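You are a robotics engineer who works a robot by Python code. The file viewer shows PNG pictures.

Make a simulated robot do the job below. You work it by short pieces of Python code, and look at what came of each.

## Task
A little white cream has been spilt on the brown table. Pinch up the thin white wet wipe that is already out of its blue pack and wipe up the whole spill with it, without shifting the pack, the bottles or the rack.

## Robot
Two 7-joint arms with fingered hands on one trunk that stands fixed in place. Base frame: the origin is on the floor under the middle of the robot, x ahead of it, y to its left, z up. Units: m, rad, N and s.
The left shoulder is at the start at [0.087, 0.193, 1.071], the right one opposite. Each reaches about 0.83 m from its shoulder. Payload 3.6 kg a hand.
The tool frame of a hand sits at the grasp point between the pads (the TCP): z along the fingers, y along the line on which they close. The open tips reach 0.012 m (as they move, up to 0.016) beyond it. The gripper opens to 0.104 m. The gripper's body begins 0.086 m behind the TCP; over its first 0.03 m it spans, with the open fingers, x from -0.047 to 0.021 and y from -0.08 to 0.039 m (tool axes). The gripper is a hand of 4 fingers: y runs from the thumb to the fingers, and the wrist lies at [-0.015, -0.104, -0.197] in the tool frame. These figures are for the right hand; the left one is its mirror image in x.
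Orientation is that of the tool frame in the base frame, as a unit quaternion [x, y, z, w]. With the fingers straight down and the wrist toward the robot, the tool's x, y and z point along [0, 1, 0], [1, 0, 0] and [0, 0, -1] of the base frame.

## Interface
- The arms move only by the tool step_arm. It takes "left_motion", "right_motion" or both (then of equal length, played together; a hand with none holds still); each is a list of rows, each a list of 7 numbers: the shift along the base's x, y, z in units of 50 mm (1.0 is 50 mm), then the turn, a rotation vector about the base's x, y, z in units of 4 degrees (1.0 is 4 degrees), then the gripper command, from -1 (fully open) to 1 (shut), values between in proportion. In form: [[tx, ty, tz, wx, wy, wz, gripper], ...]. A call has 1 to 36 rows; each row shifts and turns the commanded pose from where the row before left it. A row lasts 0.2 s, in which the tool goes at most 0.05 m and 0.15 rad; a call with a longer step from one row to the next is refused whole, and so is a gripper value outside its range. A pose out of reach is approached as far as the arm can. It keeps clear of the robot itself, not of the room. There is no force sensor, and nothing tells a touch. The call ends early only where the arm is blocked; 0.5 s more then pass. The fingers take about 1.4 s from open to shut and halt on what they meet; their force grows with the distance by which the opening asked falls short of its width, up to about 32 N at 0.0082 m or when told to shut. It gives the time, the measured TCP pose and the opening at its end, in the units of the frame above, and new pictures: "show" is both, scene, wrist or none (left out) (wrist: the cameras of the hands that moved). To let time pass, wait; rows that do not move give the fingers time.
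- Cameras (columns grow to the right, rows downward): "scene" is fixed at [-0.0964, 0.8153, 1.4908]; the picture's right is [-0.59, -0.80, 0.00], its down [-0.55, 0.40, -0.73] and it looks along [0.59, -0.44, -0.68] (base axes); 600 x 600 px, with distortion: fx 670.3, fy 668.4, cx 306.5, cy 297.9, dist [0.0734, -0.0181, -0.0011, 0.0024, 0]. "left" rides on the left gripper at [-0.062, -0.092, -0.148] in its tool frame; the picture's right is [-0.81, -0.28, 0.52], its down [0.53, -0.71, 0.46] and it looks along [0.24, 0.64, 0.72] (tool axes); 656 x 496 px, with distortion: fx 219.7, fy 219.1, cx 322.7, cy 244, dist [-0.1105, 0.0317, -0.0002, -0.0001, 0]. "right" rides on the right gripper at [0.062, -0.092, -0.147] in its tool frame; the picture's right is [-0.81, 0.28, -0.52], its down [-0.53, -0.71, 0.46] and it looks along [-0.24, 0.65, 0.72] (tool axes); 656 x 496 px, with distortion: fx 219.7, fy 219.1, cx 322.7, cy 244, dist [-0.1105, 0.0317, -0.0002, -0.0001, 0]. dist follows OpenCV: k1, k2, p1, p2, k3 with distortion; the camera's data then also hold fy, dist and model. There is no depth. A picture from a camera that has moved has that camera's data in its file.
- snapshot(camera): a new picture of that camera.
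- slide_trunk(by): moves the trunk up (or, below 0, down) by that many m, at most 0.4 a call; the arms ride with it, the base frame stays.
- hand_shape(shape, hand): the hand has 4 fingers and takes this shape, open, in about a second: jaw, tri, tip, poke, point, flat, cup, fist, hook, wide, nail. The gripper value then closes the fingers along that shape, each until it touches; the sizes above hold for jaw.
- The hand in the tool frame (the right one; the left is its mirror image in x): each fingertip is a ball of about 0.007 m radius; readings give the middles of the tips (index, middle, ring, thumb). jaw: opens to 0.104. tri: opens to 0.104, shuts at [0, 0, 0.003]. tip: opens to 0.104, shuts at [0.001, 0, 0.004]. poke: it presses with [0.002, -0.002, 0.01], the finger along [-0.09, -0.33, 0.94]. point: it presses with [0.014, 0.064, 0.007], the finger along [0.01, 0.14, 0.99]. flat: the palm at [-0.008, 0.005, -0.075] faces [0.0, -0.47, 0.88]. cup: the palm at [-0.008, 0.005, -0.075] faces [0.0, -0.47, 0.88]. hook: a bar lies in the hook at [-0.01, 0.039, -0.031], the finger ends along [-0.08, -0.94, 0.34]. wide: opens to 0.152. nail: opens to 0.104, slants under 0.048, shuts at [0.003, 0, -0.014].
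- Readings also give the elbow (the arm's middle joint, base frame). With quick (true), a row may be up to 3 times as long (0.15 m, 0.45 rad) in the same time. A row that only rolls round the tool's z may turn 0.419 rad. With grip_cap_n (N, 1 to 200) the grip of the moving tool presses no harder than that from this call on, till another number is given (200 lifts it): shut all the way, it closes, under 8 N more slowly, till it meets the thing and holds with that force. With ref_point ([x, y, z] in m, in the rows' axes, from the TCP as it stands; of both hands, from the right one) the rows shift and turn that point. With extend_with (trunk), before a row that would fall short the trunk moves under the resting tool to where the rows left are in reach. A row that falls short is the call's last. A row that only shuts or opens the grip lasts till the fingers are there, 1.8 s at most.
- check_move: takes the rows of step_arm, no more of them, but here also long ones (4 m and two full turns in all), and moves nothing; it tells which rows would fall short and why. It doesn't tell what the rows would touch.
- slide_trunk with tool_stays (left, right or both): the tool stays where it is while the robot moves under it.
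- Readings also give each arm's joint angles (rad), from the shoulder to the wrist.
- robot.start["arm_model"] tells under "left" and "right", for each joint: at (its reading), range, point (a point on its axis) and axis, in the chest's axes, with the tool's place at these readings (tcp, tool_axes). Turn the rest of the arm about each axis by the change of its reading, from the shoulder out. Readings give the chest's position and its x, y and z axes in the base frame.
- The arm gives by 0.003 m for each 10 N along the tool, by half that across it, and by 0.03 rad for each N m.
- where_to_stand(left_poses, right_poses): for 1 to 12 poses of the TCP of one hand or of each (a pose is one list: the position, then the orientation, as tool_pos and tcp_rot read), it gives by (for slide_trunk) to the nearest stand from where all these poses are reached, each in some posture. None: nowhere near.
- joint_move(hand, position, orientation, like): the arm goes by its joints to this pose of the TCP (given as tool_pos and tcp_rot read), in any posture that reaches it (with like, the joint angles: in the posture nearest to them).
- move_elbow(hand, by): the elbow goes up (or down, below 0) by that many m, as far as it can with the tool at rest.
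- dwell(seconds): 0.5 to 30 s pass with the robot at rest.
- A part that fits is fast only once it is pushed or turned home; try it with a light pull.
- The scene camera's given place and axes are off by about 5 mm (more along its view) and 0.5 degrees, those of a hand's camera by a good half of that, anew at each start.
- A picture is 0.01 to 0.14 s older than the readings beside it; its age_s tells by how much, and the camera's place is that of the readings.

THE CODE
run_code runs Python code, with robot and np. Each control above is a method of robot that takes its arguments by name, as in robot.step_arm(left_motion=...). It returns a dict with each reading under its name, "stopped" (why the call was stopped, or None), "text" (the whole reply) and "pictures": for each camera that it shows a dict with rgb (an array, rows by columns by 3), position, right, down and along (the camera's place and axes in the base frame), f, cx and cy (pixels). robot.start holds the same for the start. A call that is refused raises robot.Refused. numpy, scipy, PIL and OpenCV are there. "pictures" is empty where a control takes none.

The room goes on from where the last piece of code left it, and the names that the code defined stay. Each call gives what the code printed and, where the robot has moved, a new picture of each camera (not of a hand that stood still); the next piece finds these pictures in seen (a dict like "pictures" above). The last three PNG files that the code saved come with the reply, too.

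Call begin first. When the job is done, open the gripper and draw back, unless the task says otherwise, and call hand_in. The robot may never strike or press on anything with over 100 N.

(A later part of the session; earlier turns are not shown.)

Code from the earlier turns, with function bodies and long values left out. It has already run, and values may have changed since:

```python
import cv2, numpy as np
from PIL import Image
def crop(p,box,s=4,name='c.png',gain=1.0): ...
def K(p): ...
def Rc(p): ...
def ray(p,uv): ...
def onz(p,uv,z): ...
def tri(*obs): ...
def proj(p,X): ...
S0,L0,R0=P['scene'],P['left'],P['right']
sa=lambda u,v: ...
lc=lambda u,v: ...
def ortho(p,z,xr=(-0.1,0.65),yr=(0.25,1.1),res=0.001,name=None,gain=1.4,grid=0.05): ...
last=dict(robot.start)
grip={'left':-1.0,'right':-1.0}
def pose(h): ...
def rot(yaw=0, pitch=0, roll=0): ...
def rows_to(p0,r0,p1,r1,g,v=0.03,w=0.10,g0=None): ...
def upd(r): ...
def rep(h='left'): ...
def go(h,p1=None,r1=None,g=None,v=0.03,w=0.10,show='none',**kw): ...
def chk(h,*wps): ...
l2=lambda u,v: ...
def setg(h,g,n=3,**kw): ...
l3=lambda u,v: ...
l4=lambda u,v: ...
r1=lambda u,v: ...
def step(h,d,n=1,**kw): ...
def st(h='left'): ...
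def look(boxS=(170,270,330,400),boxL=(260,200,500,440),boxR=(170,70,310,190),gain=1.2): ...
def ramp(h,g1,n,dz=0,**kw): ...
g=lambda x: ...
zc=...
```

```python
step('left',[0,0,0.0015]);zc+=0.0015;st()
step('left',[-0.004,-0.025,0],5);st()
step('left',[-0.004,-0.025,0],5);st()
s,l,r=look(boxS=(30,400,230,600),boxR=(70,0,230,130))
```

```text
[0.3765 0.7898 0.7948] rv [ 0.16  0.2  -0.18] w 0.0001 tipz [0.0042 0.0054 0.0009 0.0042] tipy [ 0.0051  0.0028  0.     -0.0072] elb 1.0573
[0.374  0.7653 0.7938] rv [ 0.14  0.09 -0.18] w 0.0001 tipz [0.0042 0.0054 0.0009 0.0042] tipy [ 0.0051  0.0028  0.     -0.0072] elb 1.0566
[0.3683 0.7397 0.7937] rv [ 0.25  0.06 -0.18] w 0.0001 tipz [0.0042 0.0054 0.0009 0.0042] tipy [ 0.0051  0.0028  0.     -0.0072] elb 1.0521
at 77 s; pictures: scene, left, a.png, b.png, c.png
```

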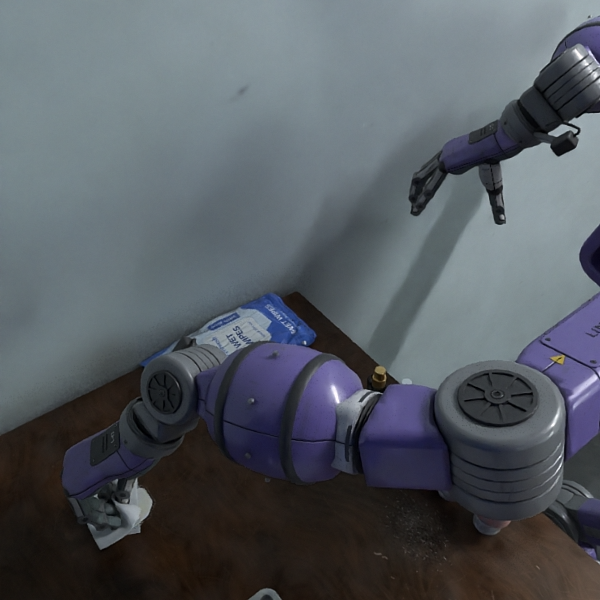

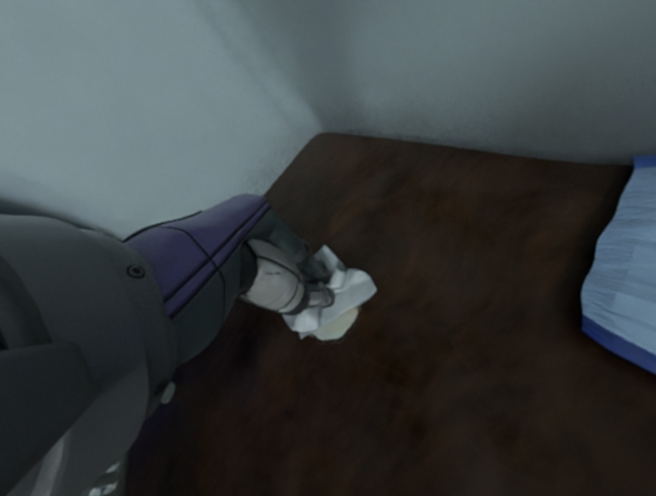

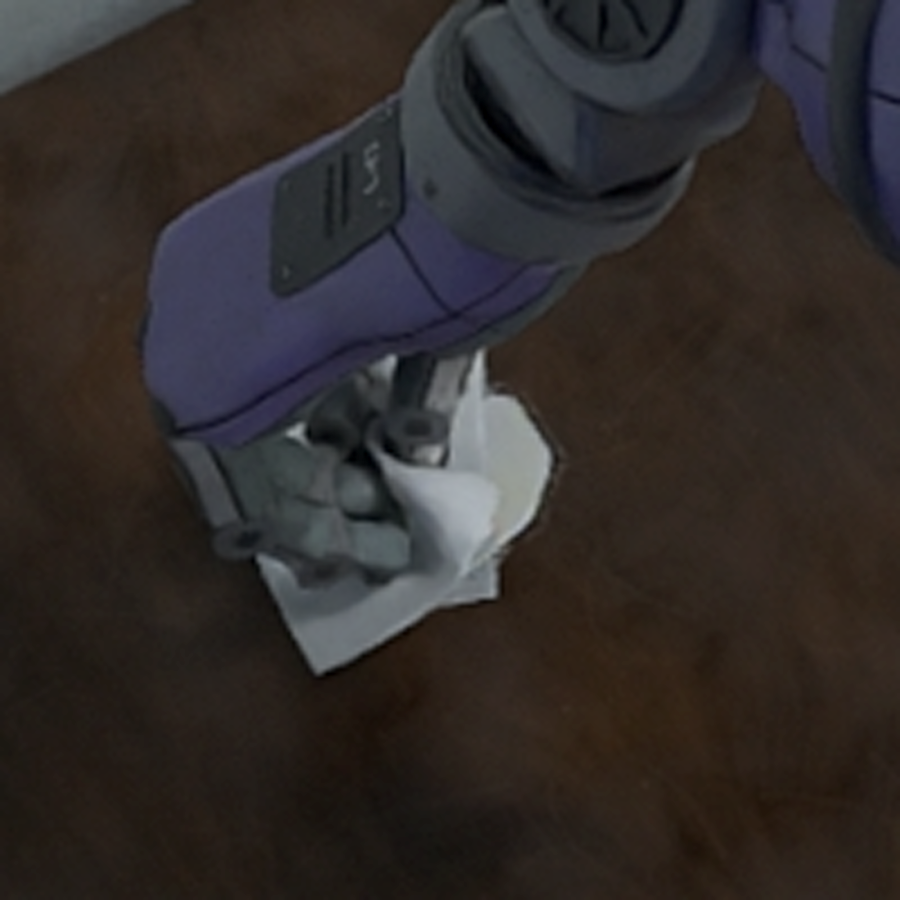

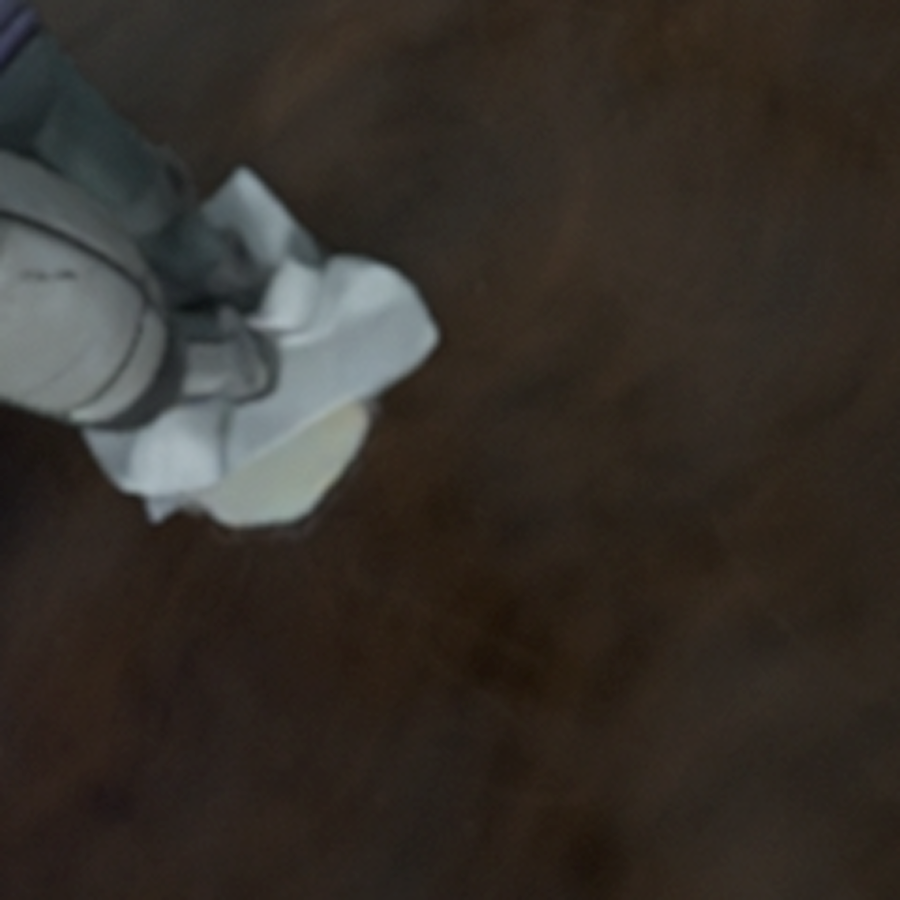

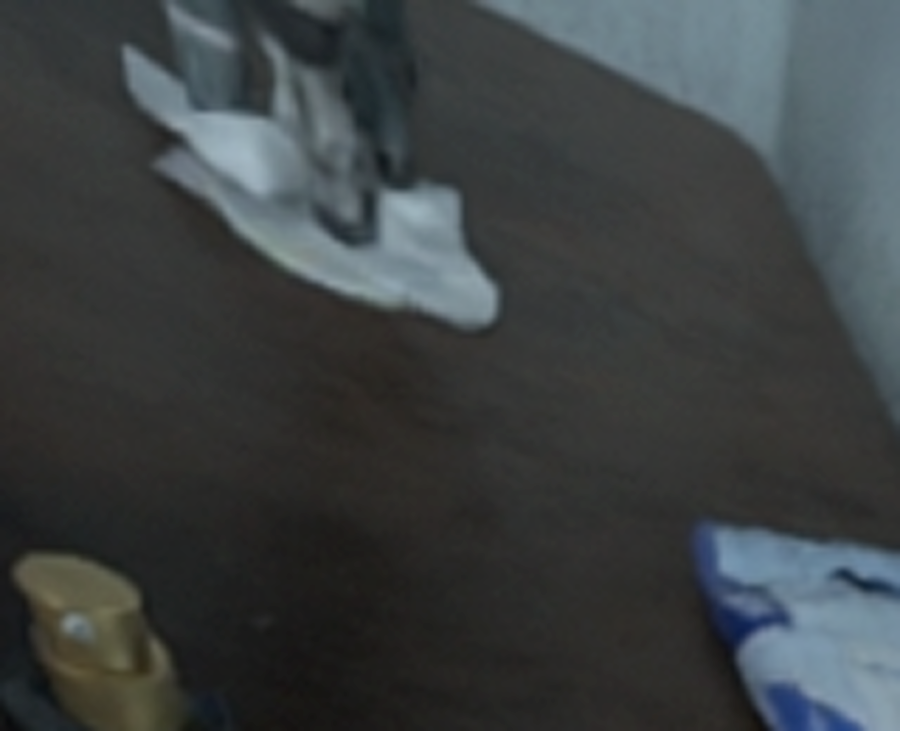

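```python
step('left',[-0.003,-0.02,0],8);st()
upd(robot.dwell(seconds=1.5))
step('left',[-0.003,-0.02,0],8);st()
step('left',[-0.006,-0.04,0],8);st()
s,l,r=look(boxS=(60,400,260,600),boxR=(70,0,230,130))
```

```text
[0.3659 0.7198 0.7938] rv [ 0.14  0.09 -0.18] w 0.0001 tipz [0.0042 0.0054 0.0009 0.0042] tipy [ 0.0051  0.0028  0.     -0.0072] elb 1.0527
[0.3635 0.6996 0.7937] rv [ 0.14  0.09 -0.18] w 0.0001 tipz [0.0042 0.0054 0.0009 0.0042] tipy [ 0.0051  0.0028  0.     -0.0072] elb 1.05
[0.3568 0.6606 0.7935] rv [ 0.14  0.09 -0.18] w 0.0001 tipz [0.0042 0.0054 0.0009 0.0042] tipy [ 0.0051  0.0028  0.     -0.0072] elb 1.0448
at 84 s; pictures: scene, left, a.png, b.png, c.png
```

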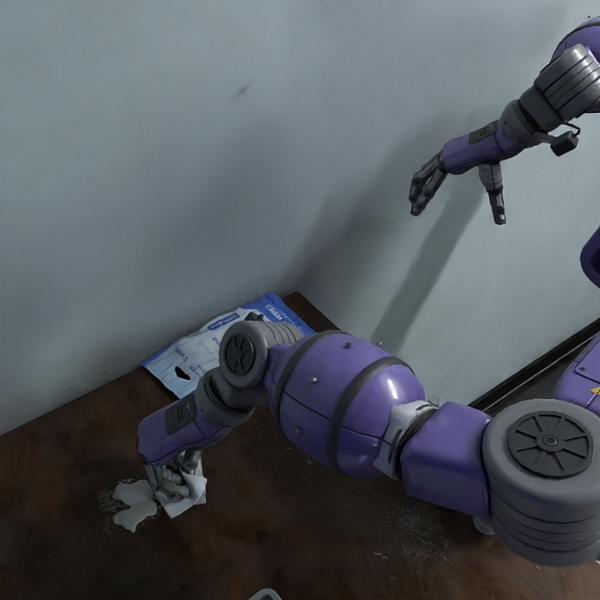

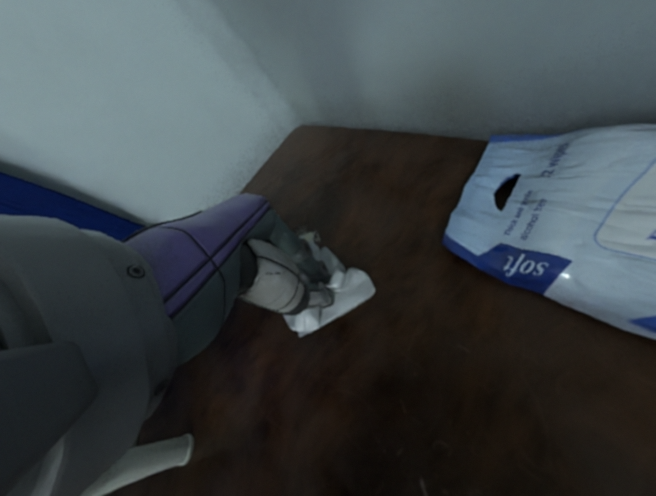

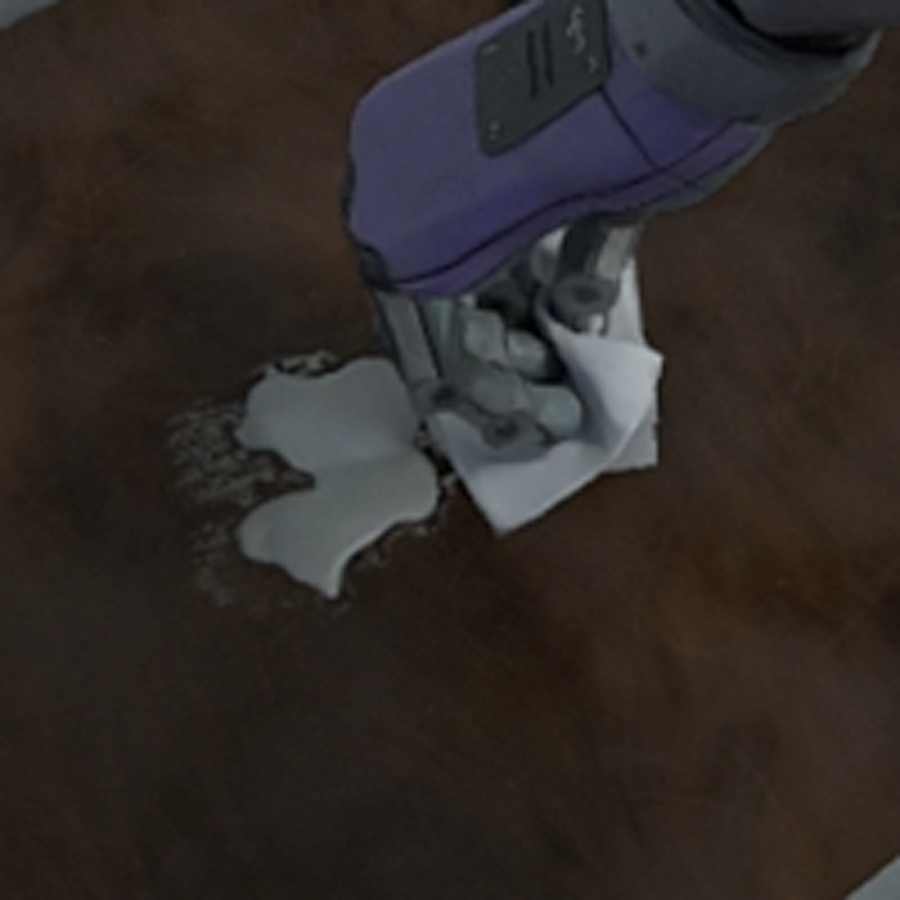

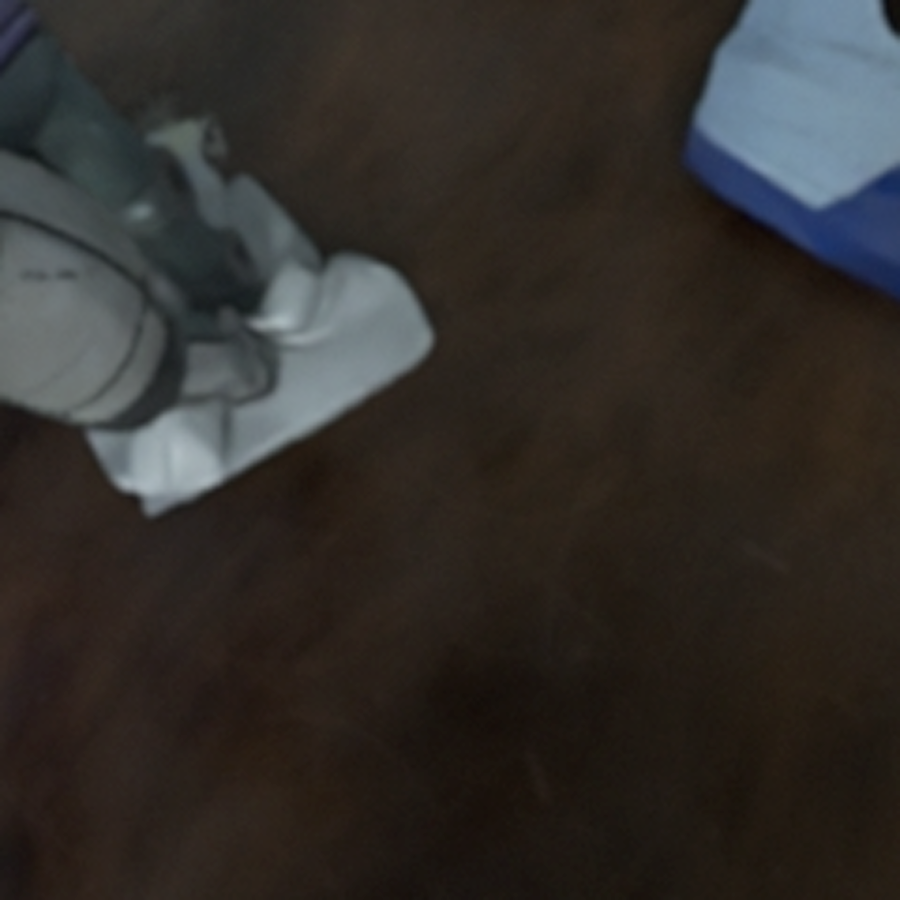

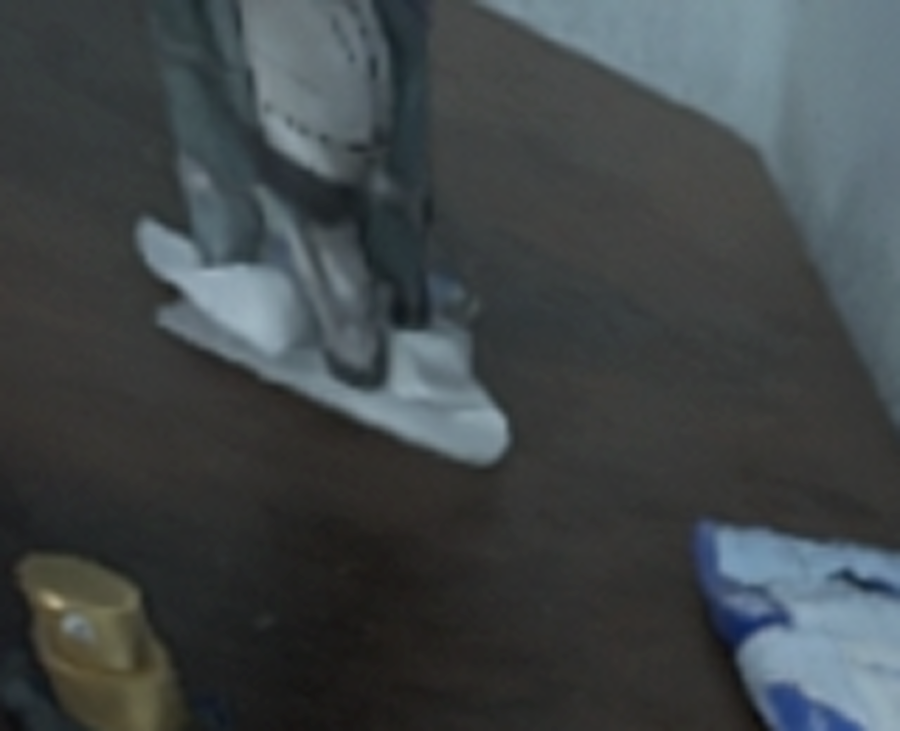

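```python
S6=s
cmd=np.array([0.3565,0.660,zc])
def path(wps,v=0.006,h='left',**kw):
    global cmd
    rows=[]
    for w in wps:
        w=np.array(list(w)+[cmd[2]]*(3-len(w)),float);d=w-cmd
        n=max(1,int(np.ceil(np.linalg.norm(d)/v)))
        rows+=[[*map(float,d/n/0.05),0,0,0,float(grip[h])]]*n;cmd=w
    for i in range(0,len(rows),36):
        r=upd(robot.step_arm(**{h+'_motion':rows[i:i+36]},**kw))
        if r['stopped'] or 'out of reach' in r['text']:print('STOP',r['text']);return False
    print(last['time_s'],'cmd',cmd.round(4),end=' ');st(h);return True
path([(0.358,0.67,0.791),(0.366,0.73)],0.005)
path([(0.372,0.795)],0.005)
s,l,r=look(boxS=(0,400,200,600),boxR=(70,0,230,130))
ims=[ortho(p,0.774,(0.28,0.44),(0.64,0.82),0.0003,grid=0.02) for p in (S0,S6,s,l)]
Image.fromarray(np.vstack([np.hstack(ims[:2]),np.hstack(ims[2:])])).save('c.png')
```

```text
87.7 cmd [0.366 0.73  0.791] [0.366  0.7272 0.7943] rv [-0.22  0.05 -0.41] w 0.0001 tipz [0.0042 0.0054 0.0009 0.0042] tipy [ 0.0051  0.0028  0.     -0.0072] elb 1.0505
91.2 cmd [0.372 0.795 0.791] [0.3708 0.7922 0.793 ] rv [-0.34  0.07 -0.29] w 0.0001 tipz [0.0042 0.0054 0.0009 0.0042] tipy [ 0.0051  0.0028  0.     -0.0072] elb 1.064
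at 91 s; pictures: scene, left, a.png, b.png, c.png
```

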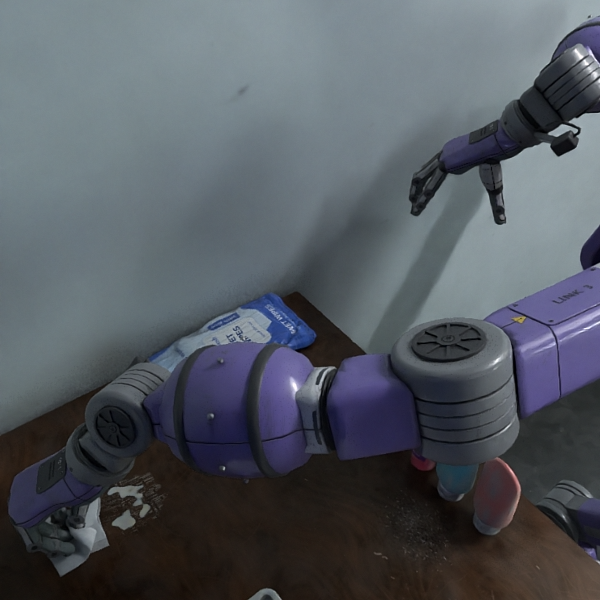

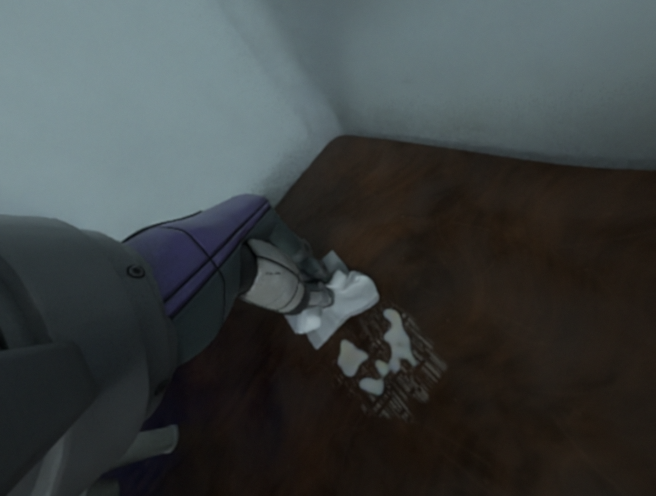

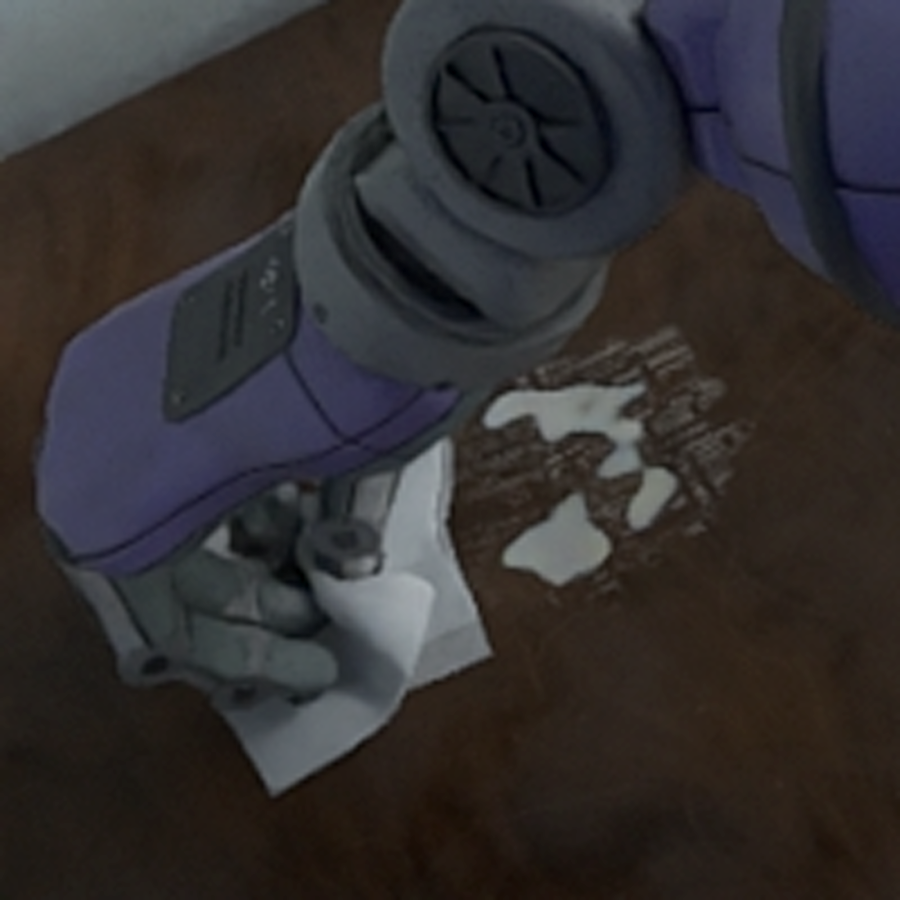

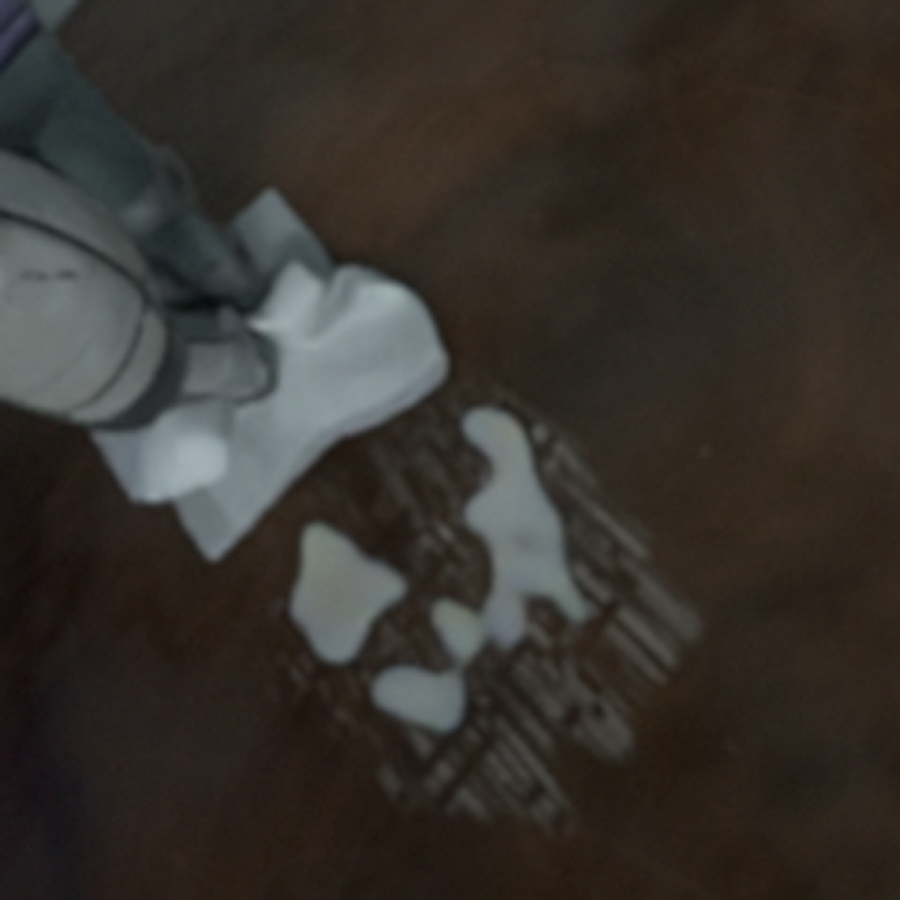

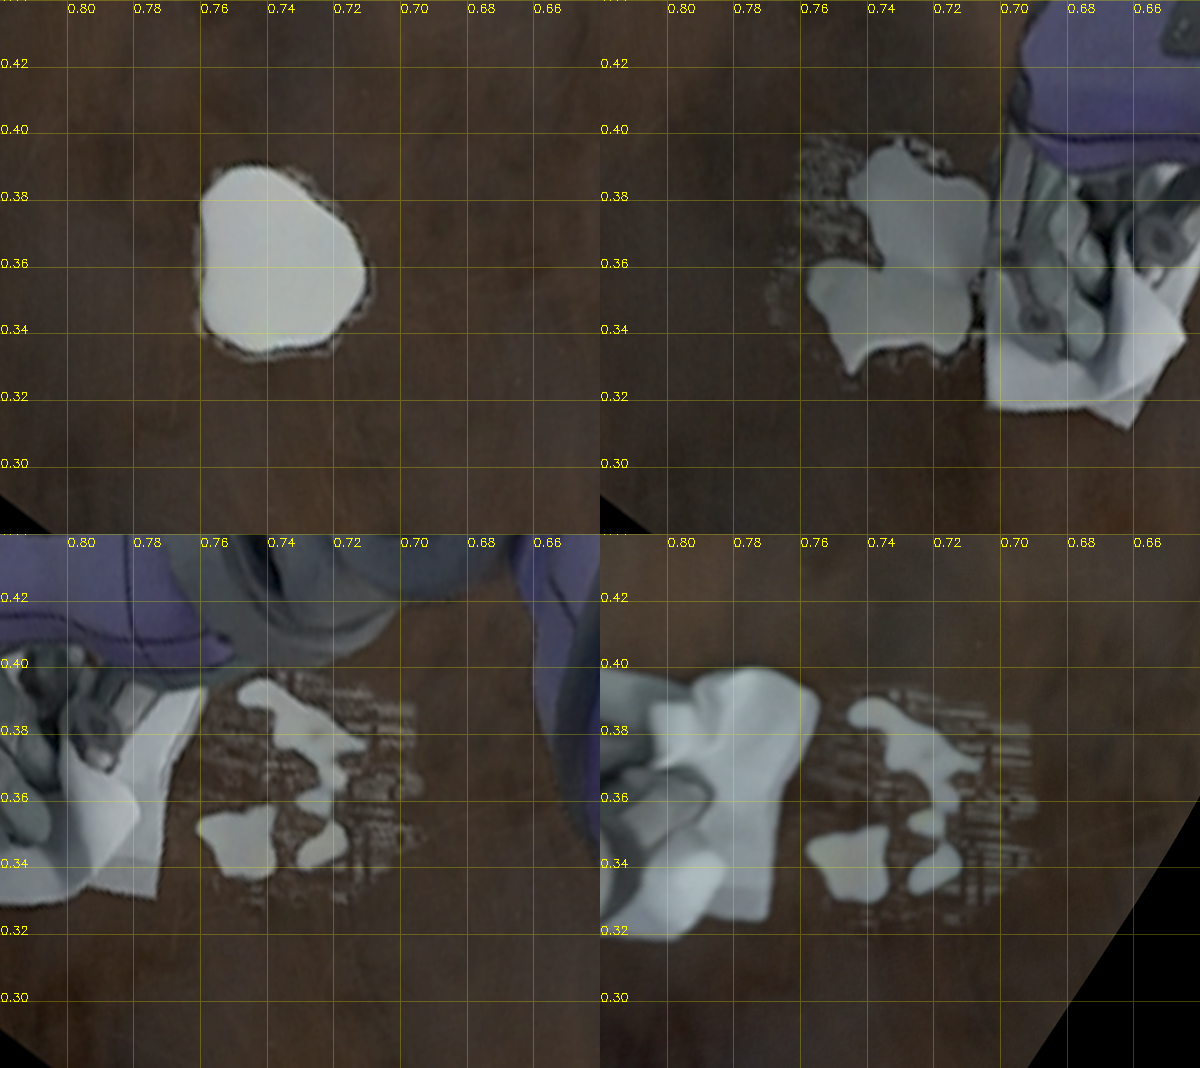

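```python
ok=path([(0.392,0.78),(0.388,0.685),(0.376,0.685),(0.380,0.78)],0.007)
ok=ok and path([(0.352,0.78),(0.348,0.685),(0.336,0.685),(0.340,0.78)],0.007)
ok=ok and path([(0.364,0.78),(0.360,0.685),(0.366,0.685),(0.370,0.80)],0.007)
s,l,r=look(boxS=(0,400,200,600),boxR=(70,0,230,130))
ims=[ortho(p,0.774,(0.28,0.44),(0.64,0.82),0.0003,grid=0.02) for p in (s,l)]
Image.fromarray(np.hstack(ims)).save('c.png')
```

```text
98.5 cmd [0.38  0.78  0.791] [0.3797 0.776  0.7932] rv [-0.22  0.05 -0.41] w 0.0001 tipz [0.0042 0.0054 0.0009 0.0042] tipy [ 0.0051  0.0028  0.     -0.0072] elb 1.0636
106.4 cmd [0.34  0.78  0.791] [0.3397 0.7787 0.7929] rv [-0.22  0.05 -0.29] w 0.0001 tipz [0.0042 0.0054 0.0009 0.0042] tipy [ 0.0051  0.0028  0.     -0.0072] elb 1.0428
114.0 cmd [0.37  0.8   0.791] [0.3688 0.7965 0.793 ] rv [-0.22  0.05 -0.29] w 0.0001 tipz [0.0042 0.0054 0.0009 0.0042] tipy [ 0.0051  0.0028  0.     -0.0072] elb 1.0692
at 114 s; pictures: scene, left, a.png, b.png, c.png
```

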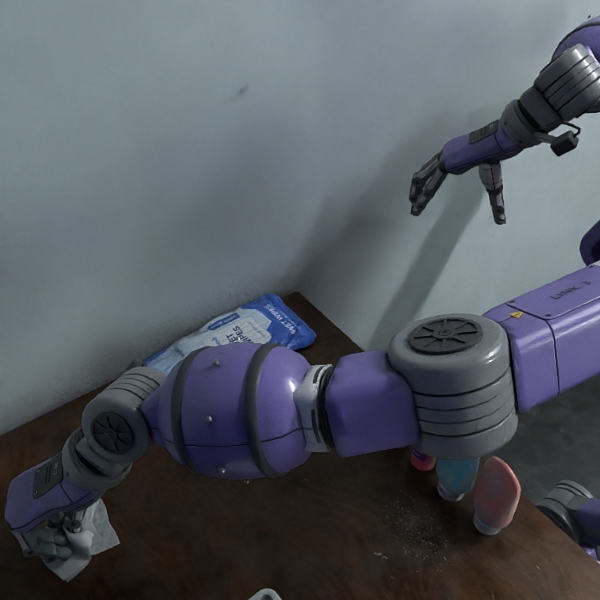

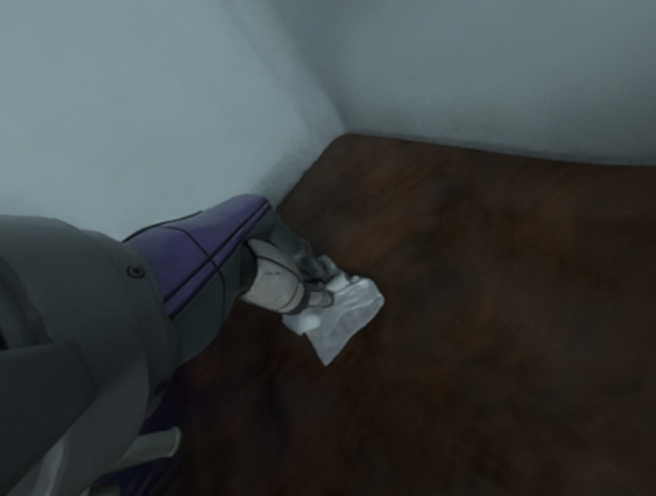

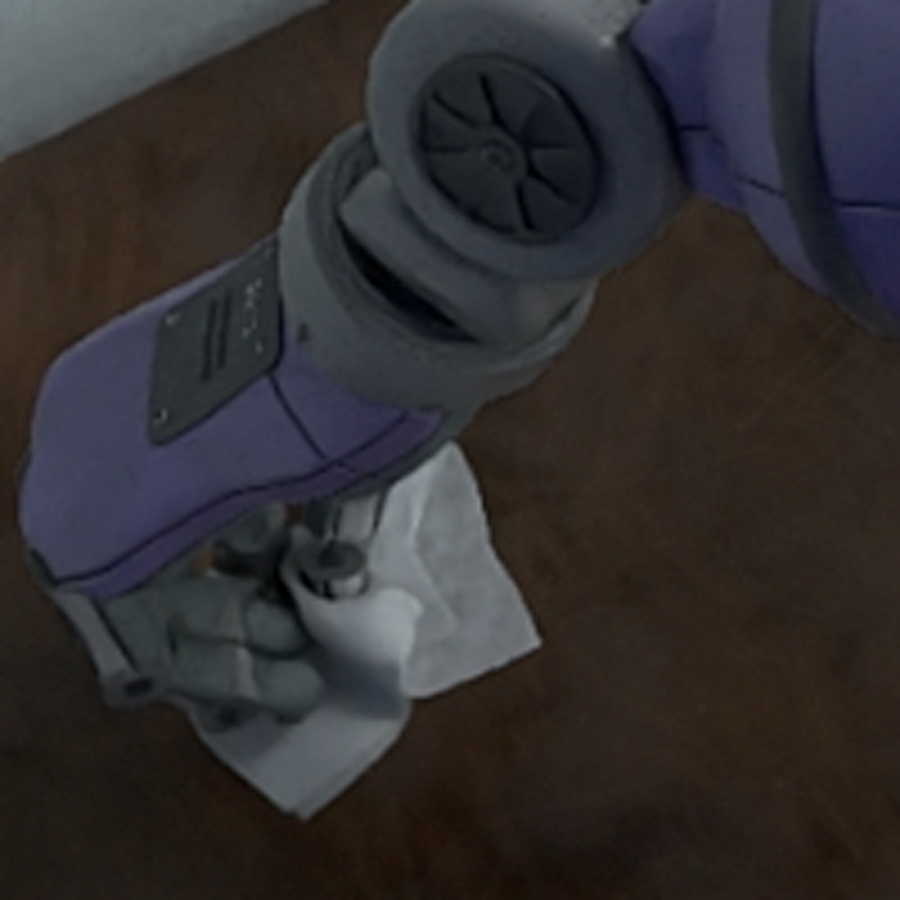

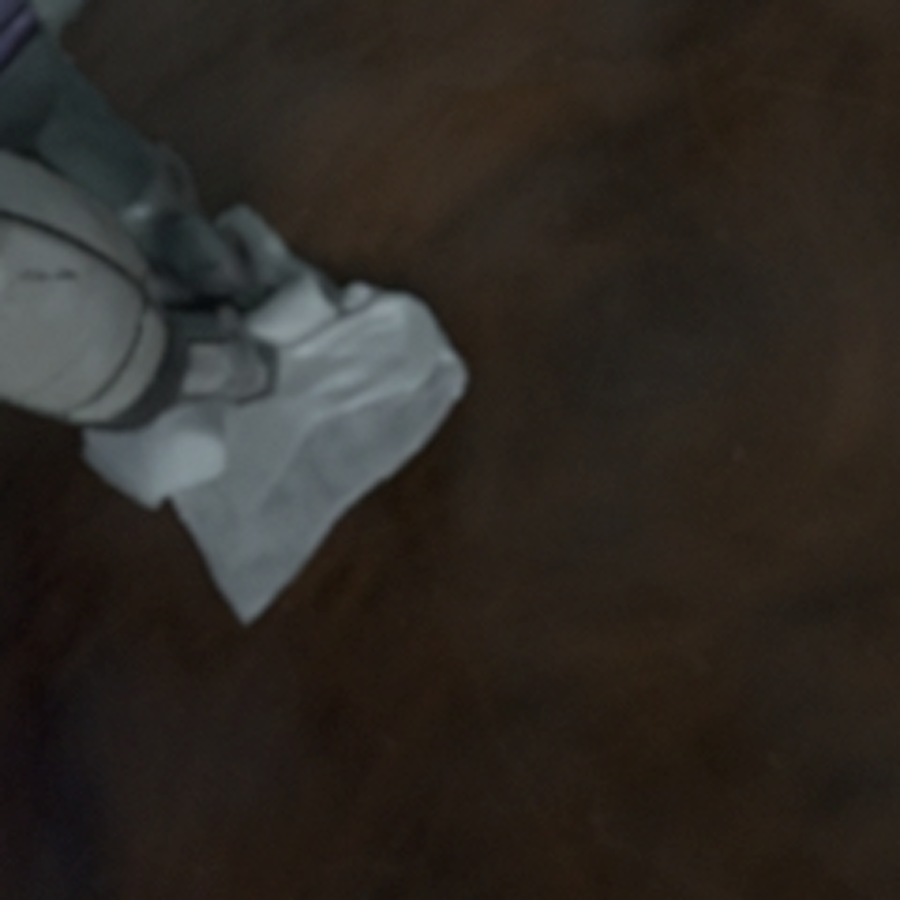

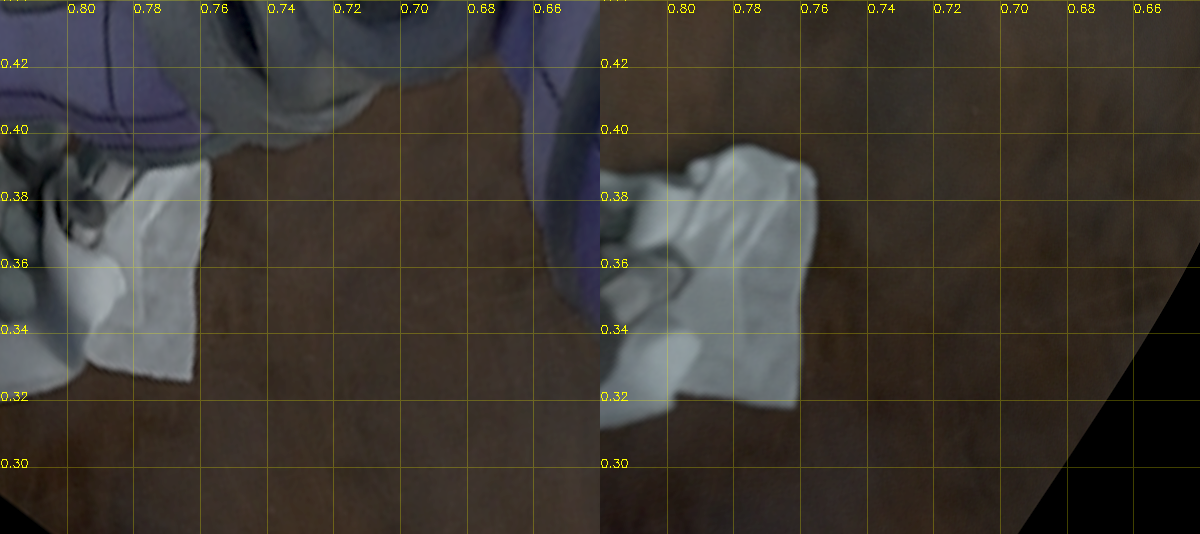

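```python
chk('left',([0.404,0.782,0.791],rot(65)))
ok=path([(0.402,0.78),(0.400,0.675),(0.386,0.675),(0.386,0.785)],0.008)
ok=ok and path([(0.372,0.785),(0.372,0.675),(0.356,0.675),(0.356,0.785)],0.008)
ok=ok and path([(0.330,0.785),(0.328,0.675),(0.344,0.675),(0.344,0.785)],0.008)
ok=ok and path([(0.364,0.785),(0.364,0.66)],0.008)
if ok: path([(0.364,0.655,0.82),(0.364,0.65,0.87),(0.37,0.60,0.88)],0.012)
s,l,r=look(boxS=(40,420,220,600),boxR=(70,0,230,130))
ims=[ortho(p,0.774,(0.28,0.46),(0.64,0.84),0.0003,grid=0.02,gain=1.8) for p in (S0,s)]
Image.fromarray(np.hstack(ims)).save('c.png')
```

```text
every row is in reach
left fingertips at the last pose, as now bent (base frame): [[0.412, 0.785, 0.784], [0.396, 0.79, 0.784], [0.378, 0.796, 0.788], [0.401, 0.777, 0.785]]
121.5 cmd [0.386 0.785 0.791] [0.3852 0.7831 0.7936] rv [-0.34  0.07 -0.29] w 0.0001 tipz [0.0042 0.0054 0.0009 0.0042] tipy [ 0.0051  0.0028  0.     -0.0072] elb 1.0705
128.5 cmd [0.356 0.785 0.791] [0.3563 0.7829 0.7931] rv [-0.25 -0.06 -0.41] w 0.0001 tipz [0.0042 0.0054 0.0009 0.0042] tipy [ 0.0051  0.0028  0.     -0.0072] elb 1.0502
135.7 cmd [0.344 0.785 0.791] [0.3442 0.7814 0.7927] rv [-0.22  0.05 -0.41] w 0.0001 tipz [0.0042 0.0054 0.0009 0.0042] tipy [ 0.0051  0.0028  0.     -0.0072] elb 1.0421
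139.8 cmd [0.364 0.66  0.791] [0.3651 0.66   0.7918] rv [ 0.02  0.11 -0.18] w 0.0001 tipz [0.0042 0.0054 0.0009 0.0042] tipy [ 0.0051  0.0028  0.     -0.0069] elb 1.0198
142.8 cmd [0.37 0.6  0.88] [0.3696 0.5987 0.88  ] rv [ 0.02  0.11 -0.18] w 0.0001 tipz [0.0042 0.0054 0.0009 0.004 ] tipy [ 0.0051  0.0028  0.     -0.0066] elb 1.0153
at 143 s; pictures: scene, left, a.png, b.png, c.png
```

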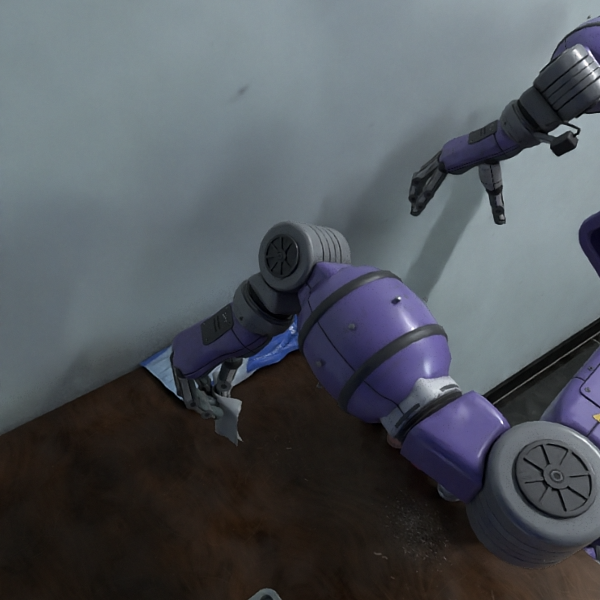

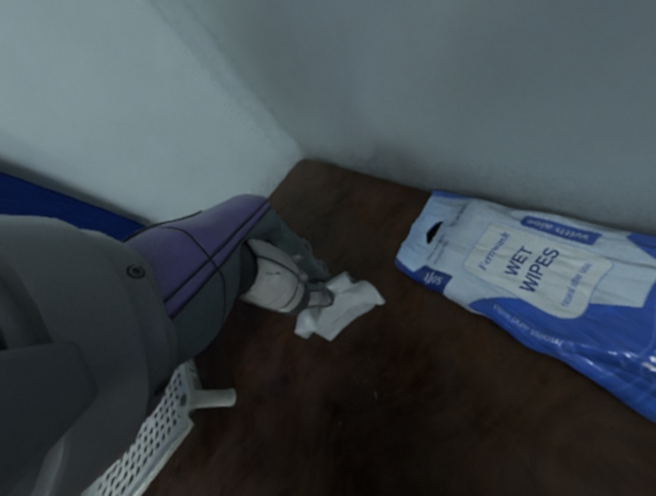

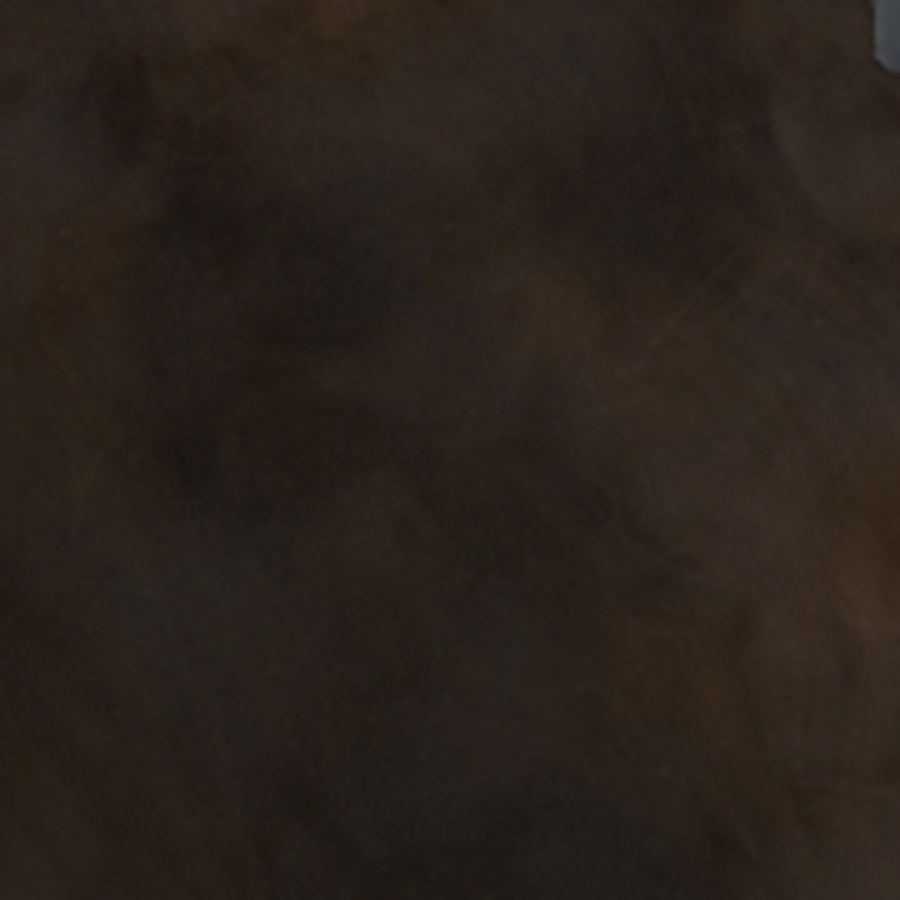

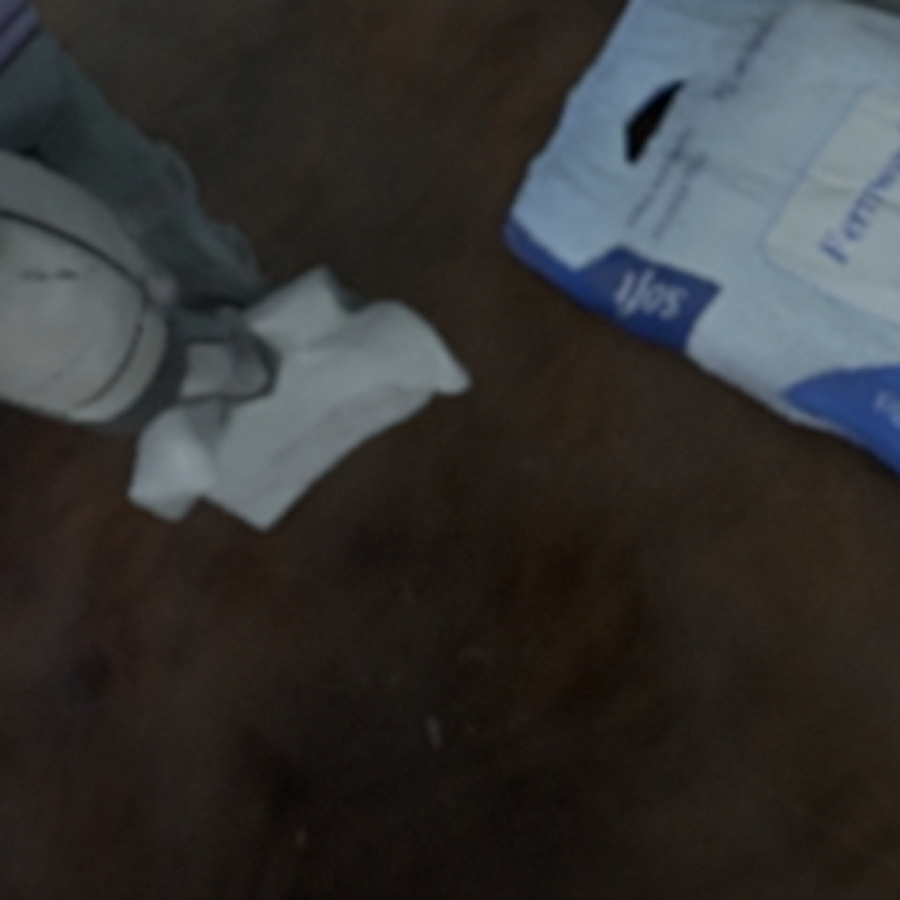

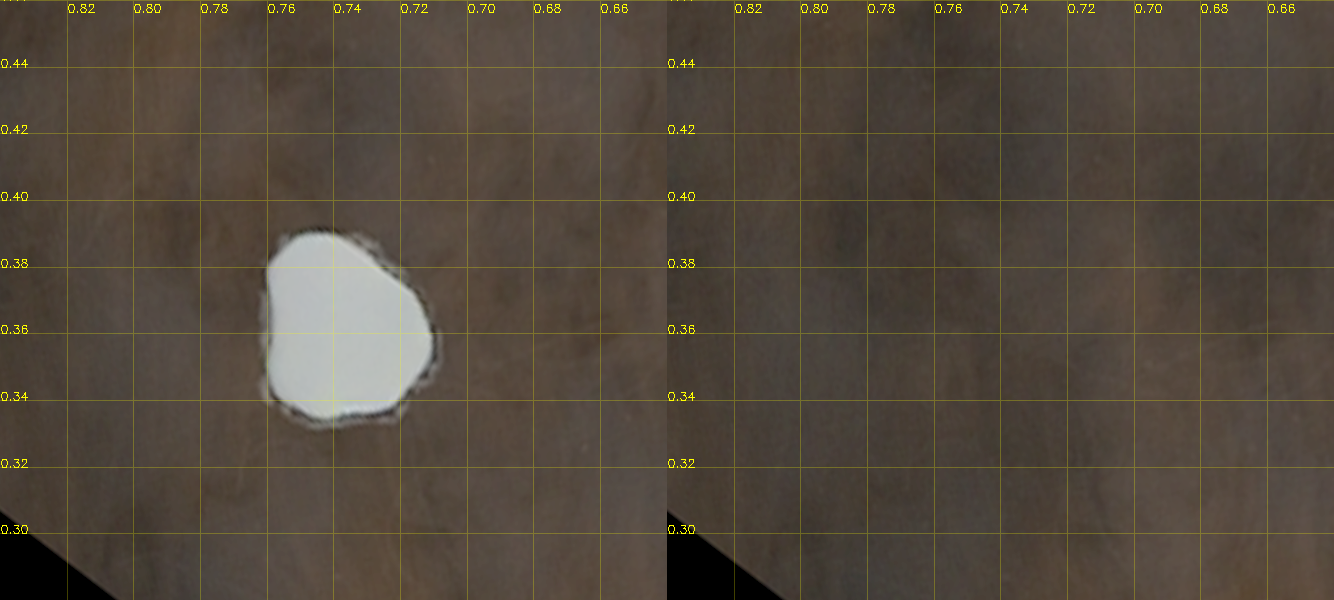

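```python
r=upd(robot.move_elbow(hand='left',by=0.05));rep()
go('left',[0.375,0.615,0.835],rot(65),v=0.015)
if last['left_elbow'][2]>1.0:
    go('left',[0.37,0.60,0.803],rot(65),v=0.008)
    ramp('left',-0.2,6);st()
    step('left',[0,0,0.03],5);st()
    step('left',[0,0,0.06],4);st()
s,l,r=look(boxS=(120,360,320,560),boxR=(40,0,230,160))
```

```text
left t 144.4 pos [0.3696 0.5988 0.8802] q [0.218, 0.976, -0.001, -0.002] w 0.0001 elbow [0.0222, 0.5004, 1.0643] j [-0.864, 1.274, 1.499, 1.927, 0.949, -1.386, 1.236] stopped None
left t 146.1 pos [0.3749 0.6158 0.8342] q [0.218, 0.976, -0.001, -0.002] w 0.0001 elbow [0.0288, 0.5008, 1.0525] j [-0.841, 1.292, 1.372, 1.85, 0.909, -1.264, 1.253] stopped None
left t 147.7 pos [0.3692 0.5999 0.8041] q [0.214, 0.977, -0.003, 0.003] w 0.0001 elbow [0.0251, 0.5002, 1.0464] j [-0.852, 1.279, 1.297, 1.908, 0.855, -1.227, 1.356] stopped None
[0.3694 0.5997 0.804 ] rv [-0.41 -0.26  0.29] w 0.0591 tipz [0.004  0.0044 0.0007 0.0027] tipy [ 0.0376  0.0378  0.0387 -0.0379] elb 1.0448
[0.3702 0.5986 0.8329] rv [-0.41 -0.26  0.29] w 0.0592 tipz [0.004  0.0044 0.0007 0.0027] tipy [ 0.0376  0.0378  0.0387 -0.0379] elb 1.0424
[0.369  0.5974 0.8926] rv [-0.39 -0.15  0.29] w 0.0592 tipz [0.004  0.0044 0.0007 0.0027] tipy [ 0.0376  0.0378  0.0387 -0.0379] elb 1.0445
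at 154 s; pictures: scene, left, a.png, b.png, c.png
```

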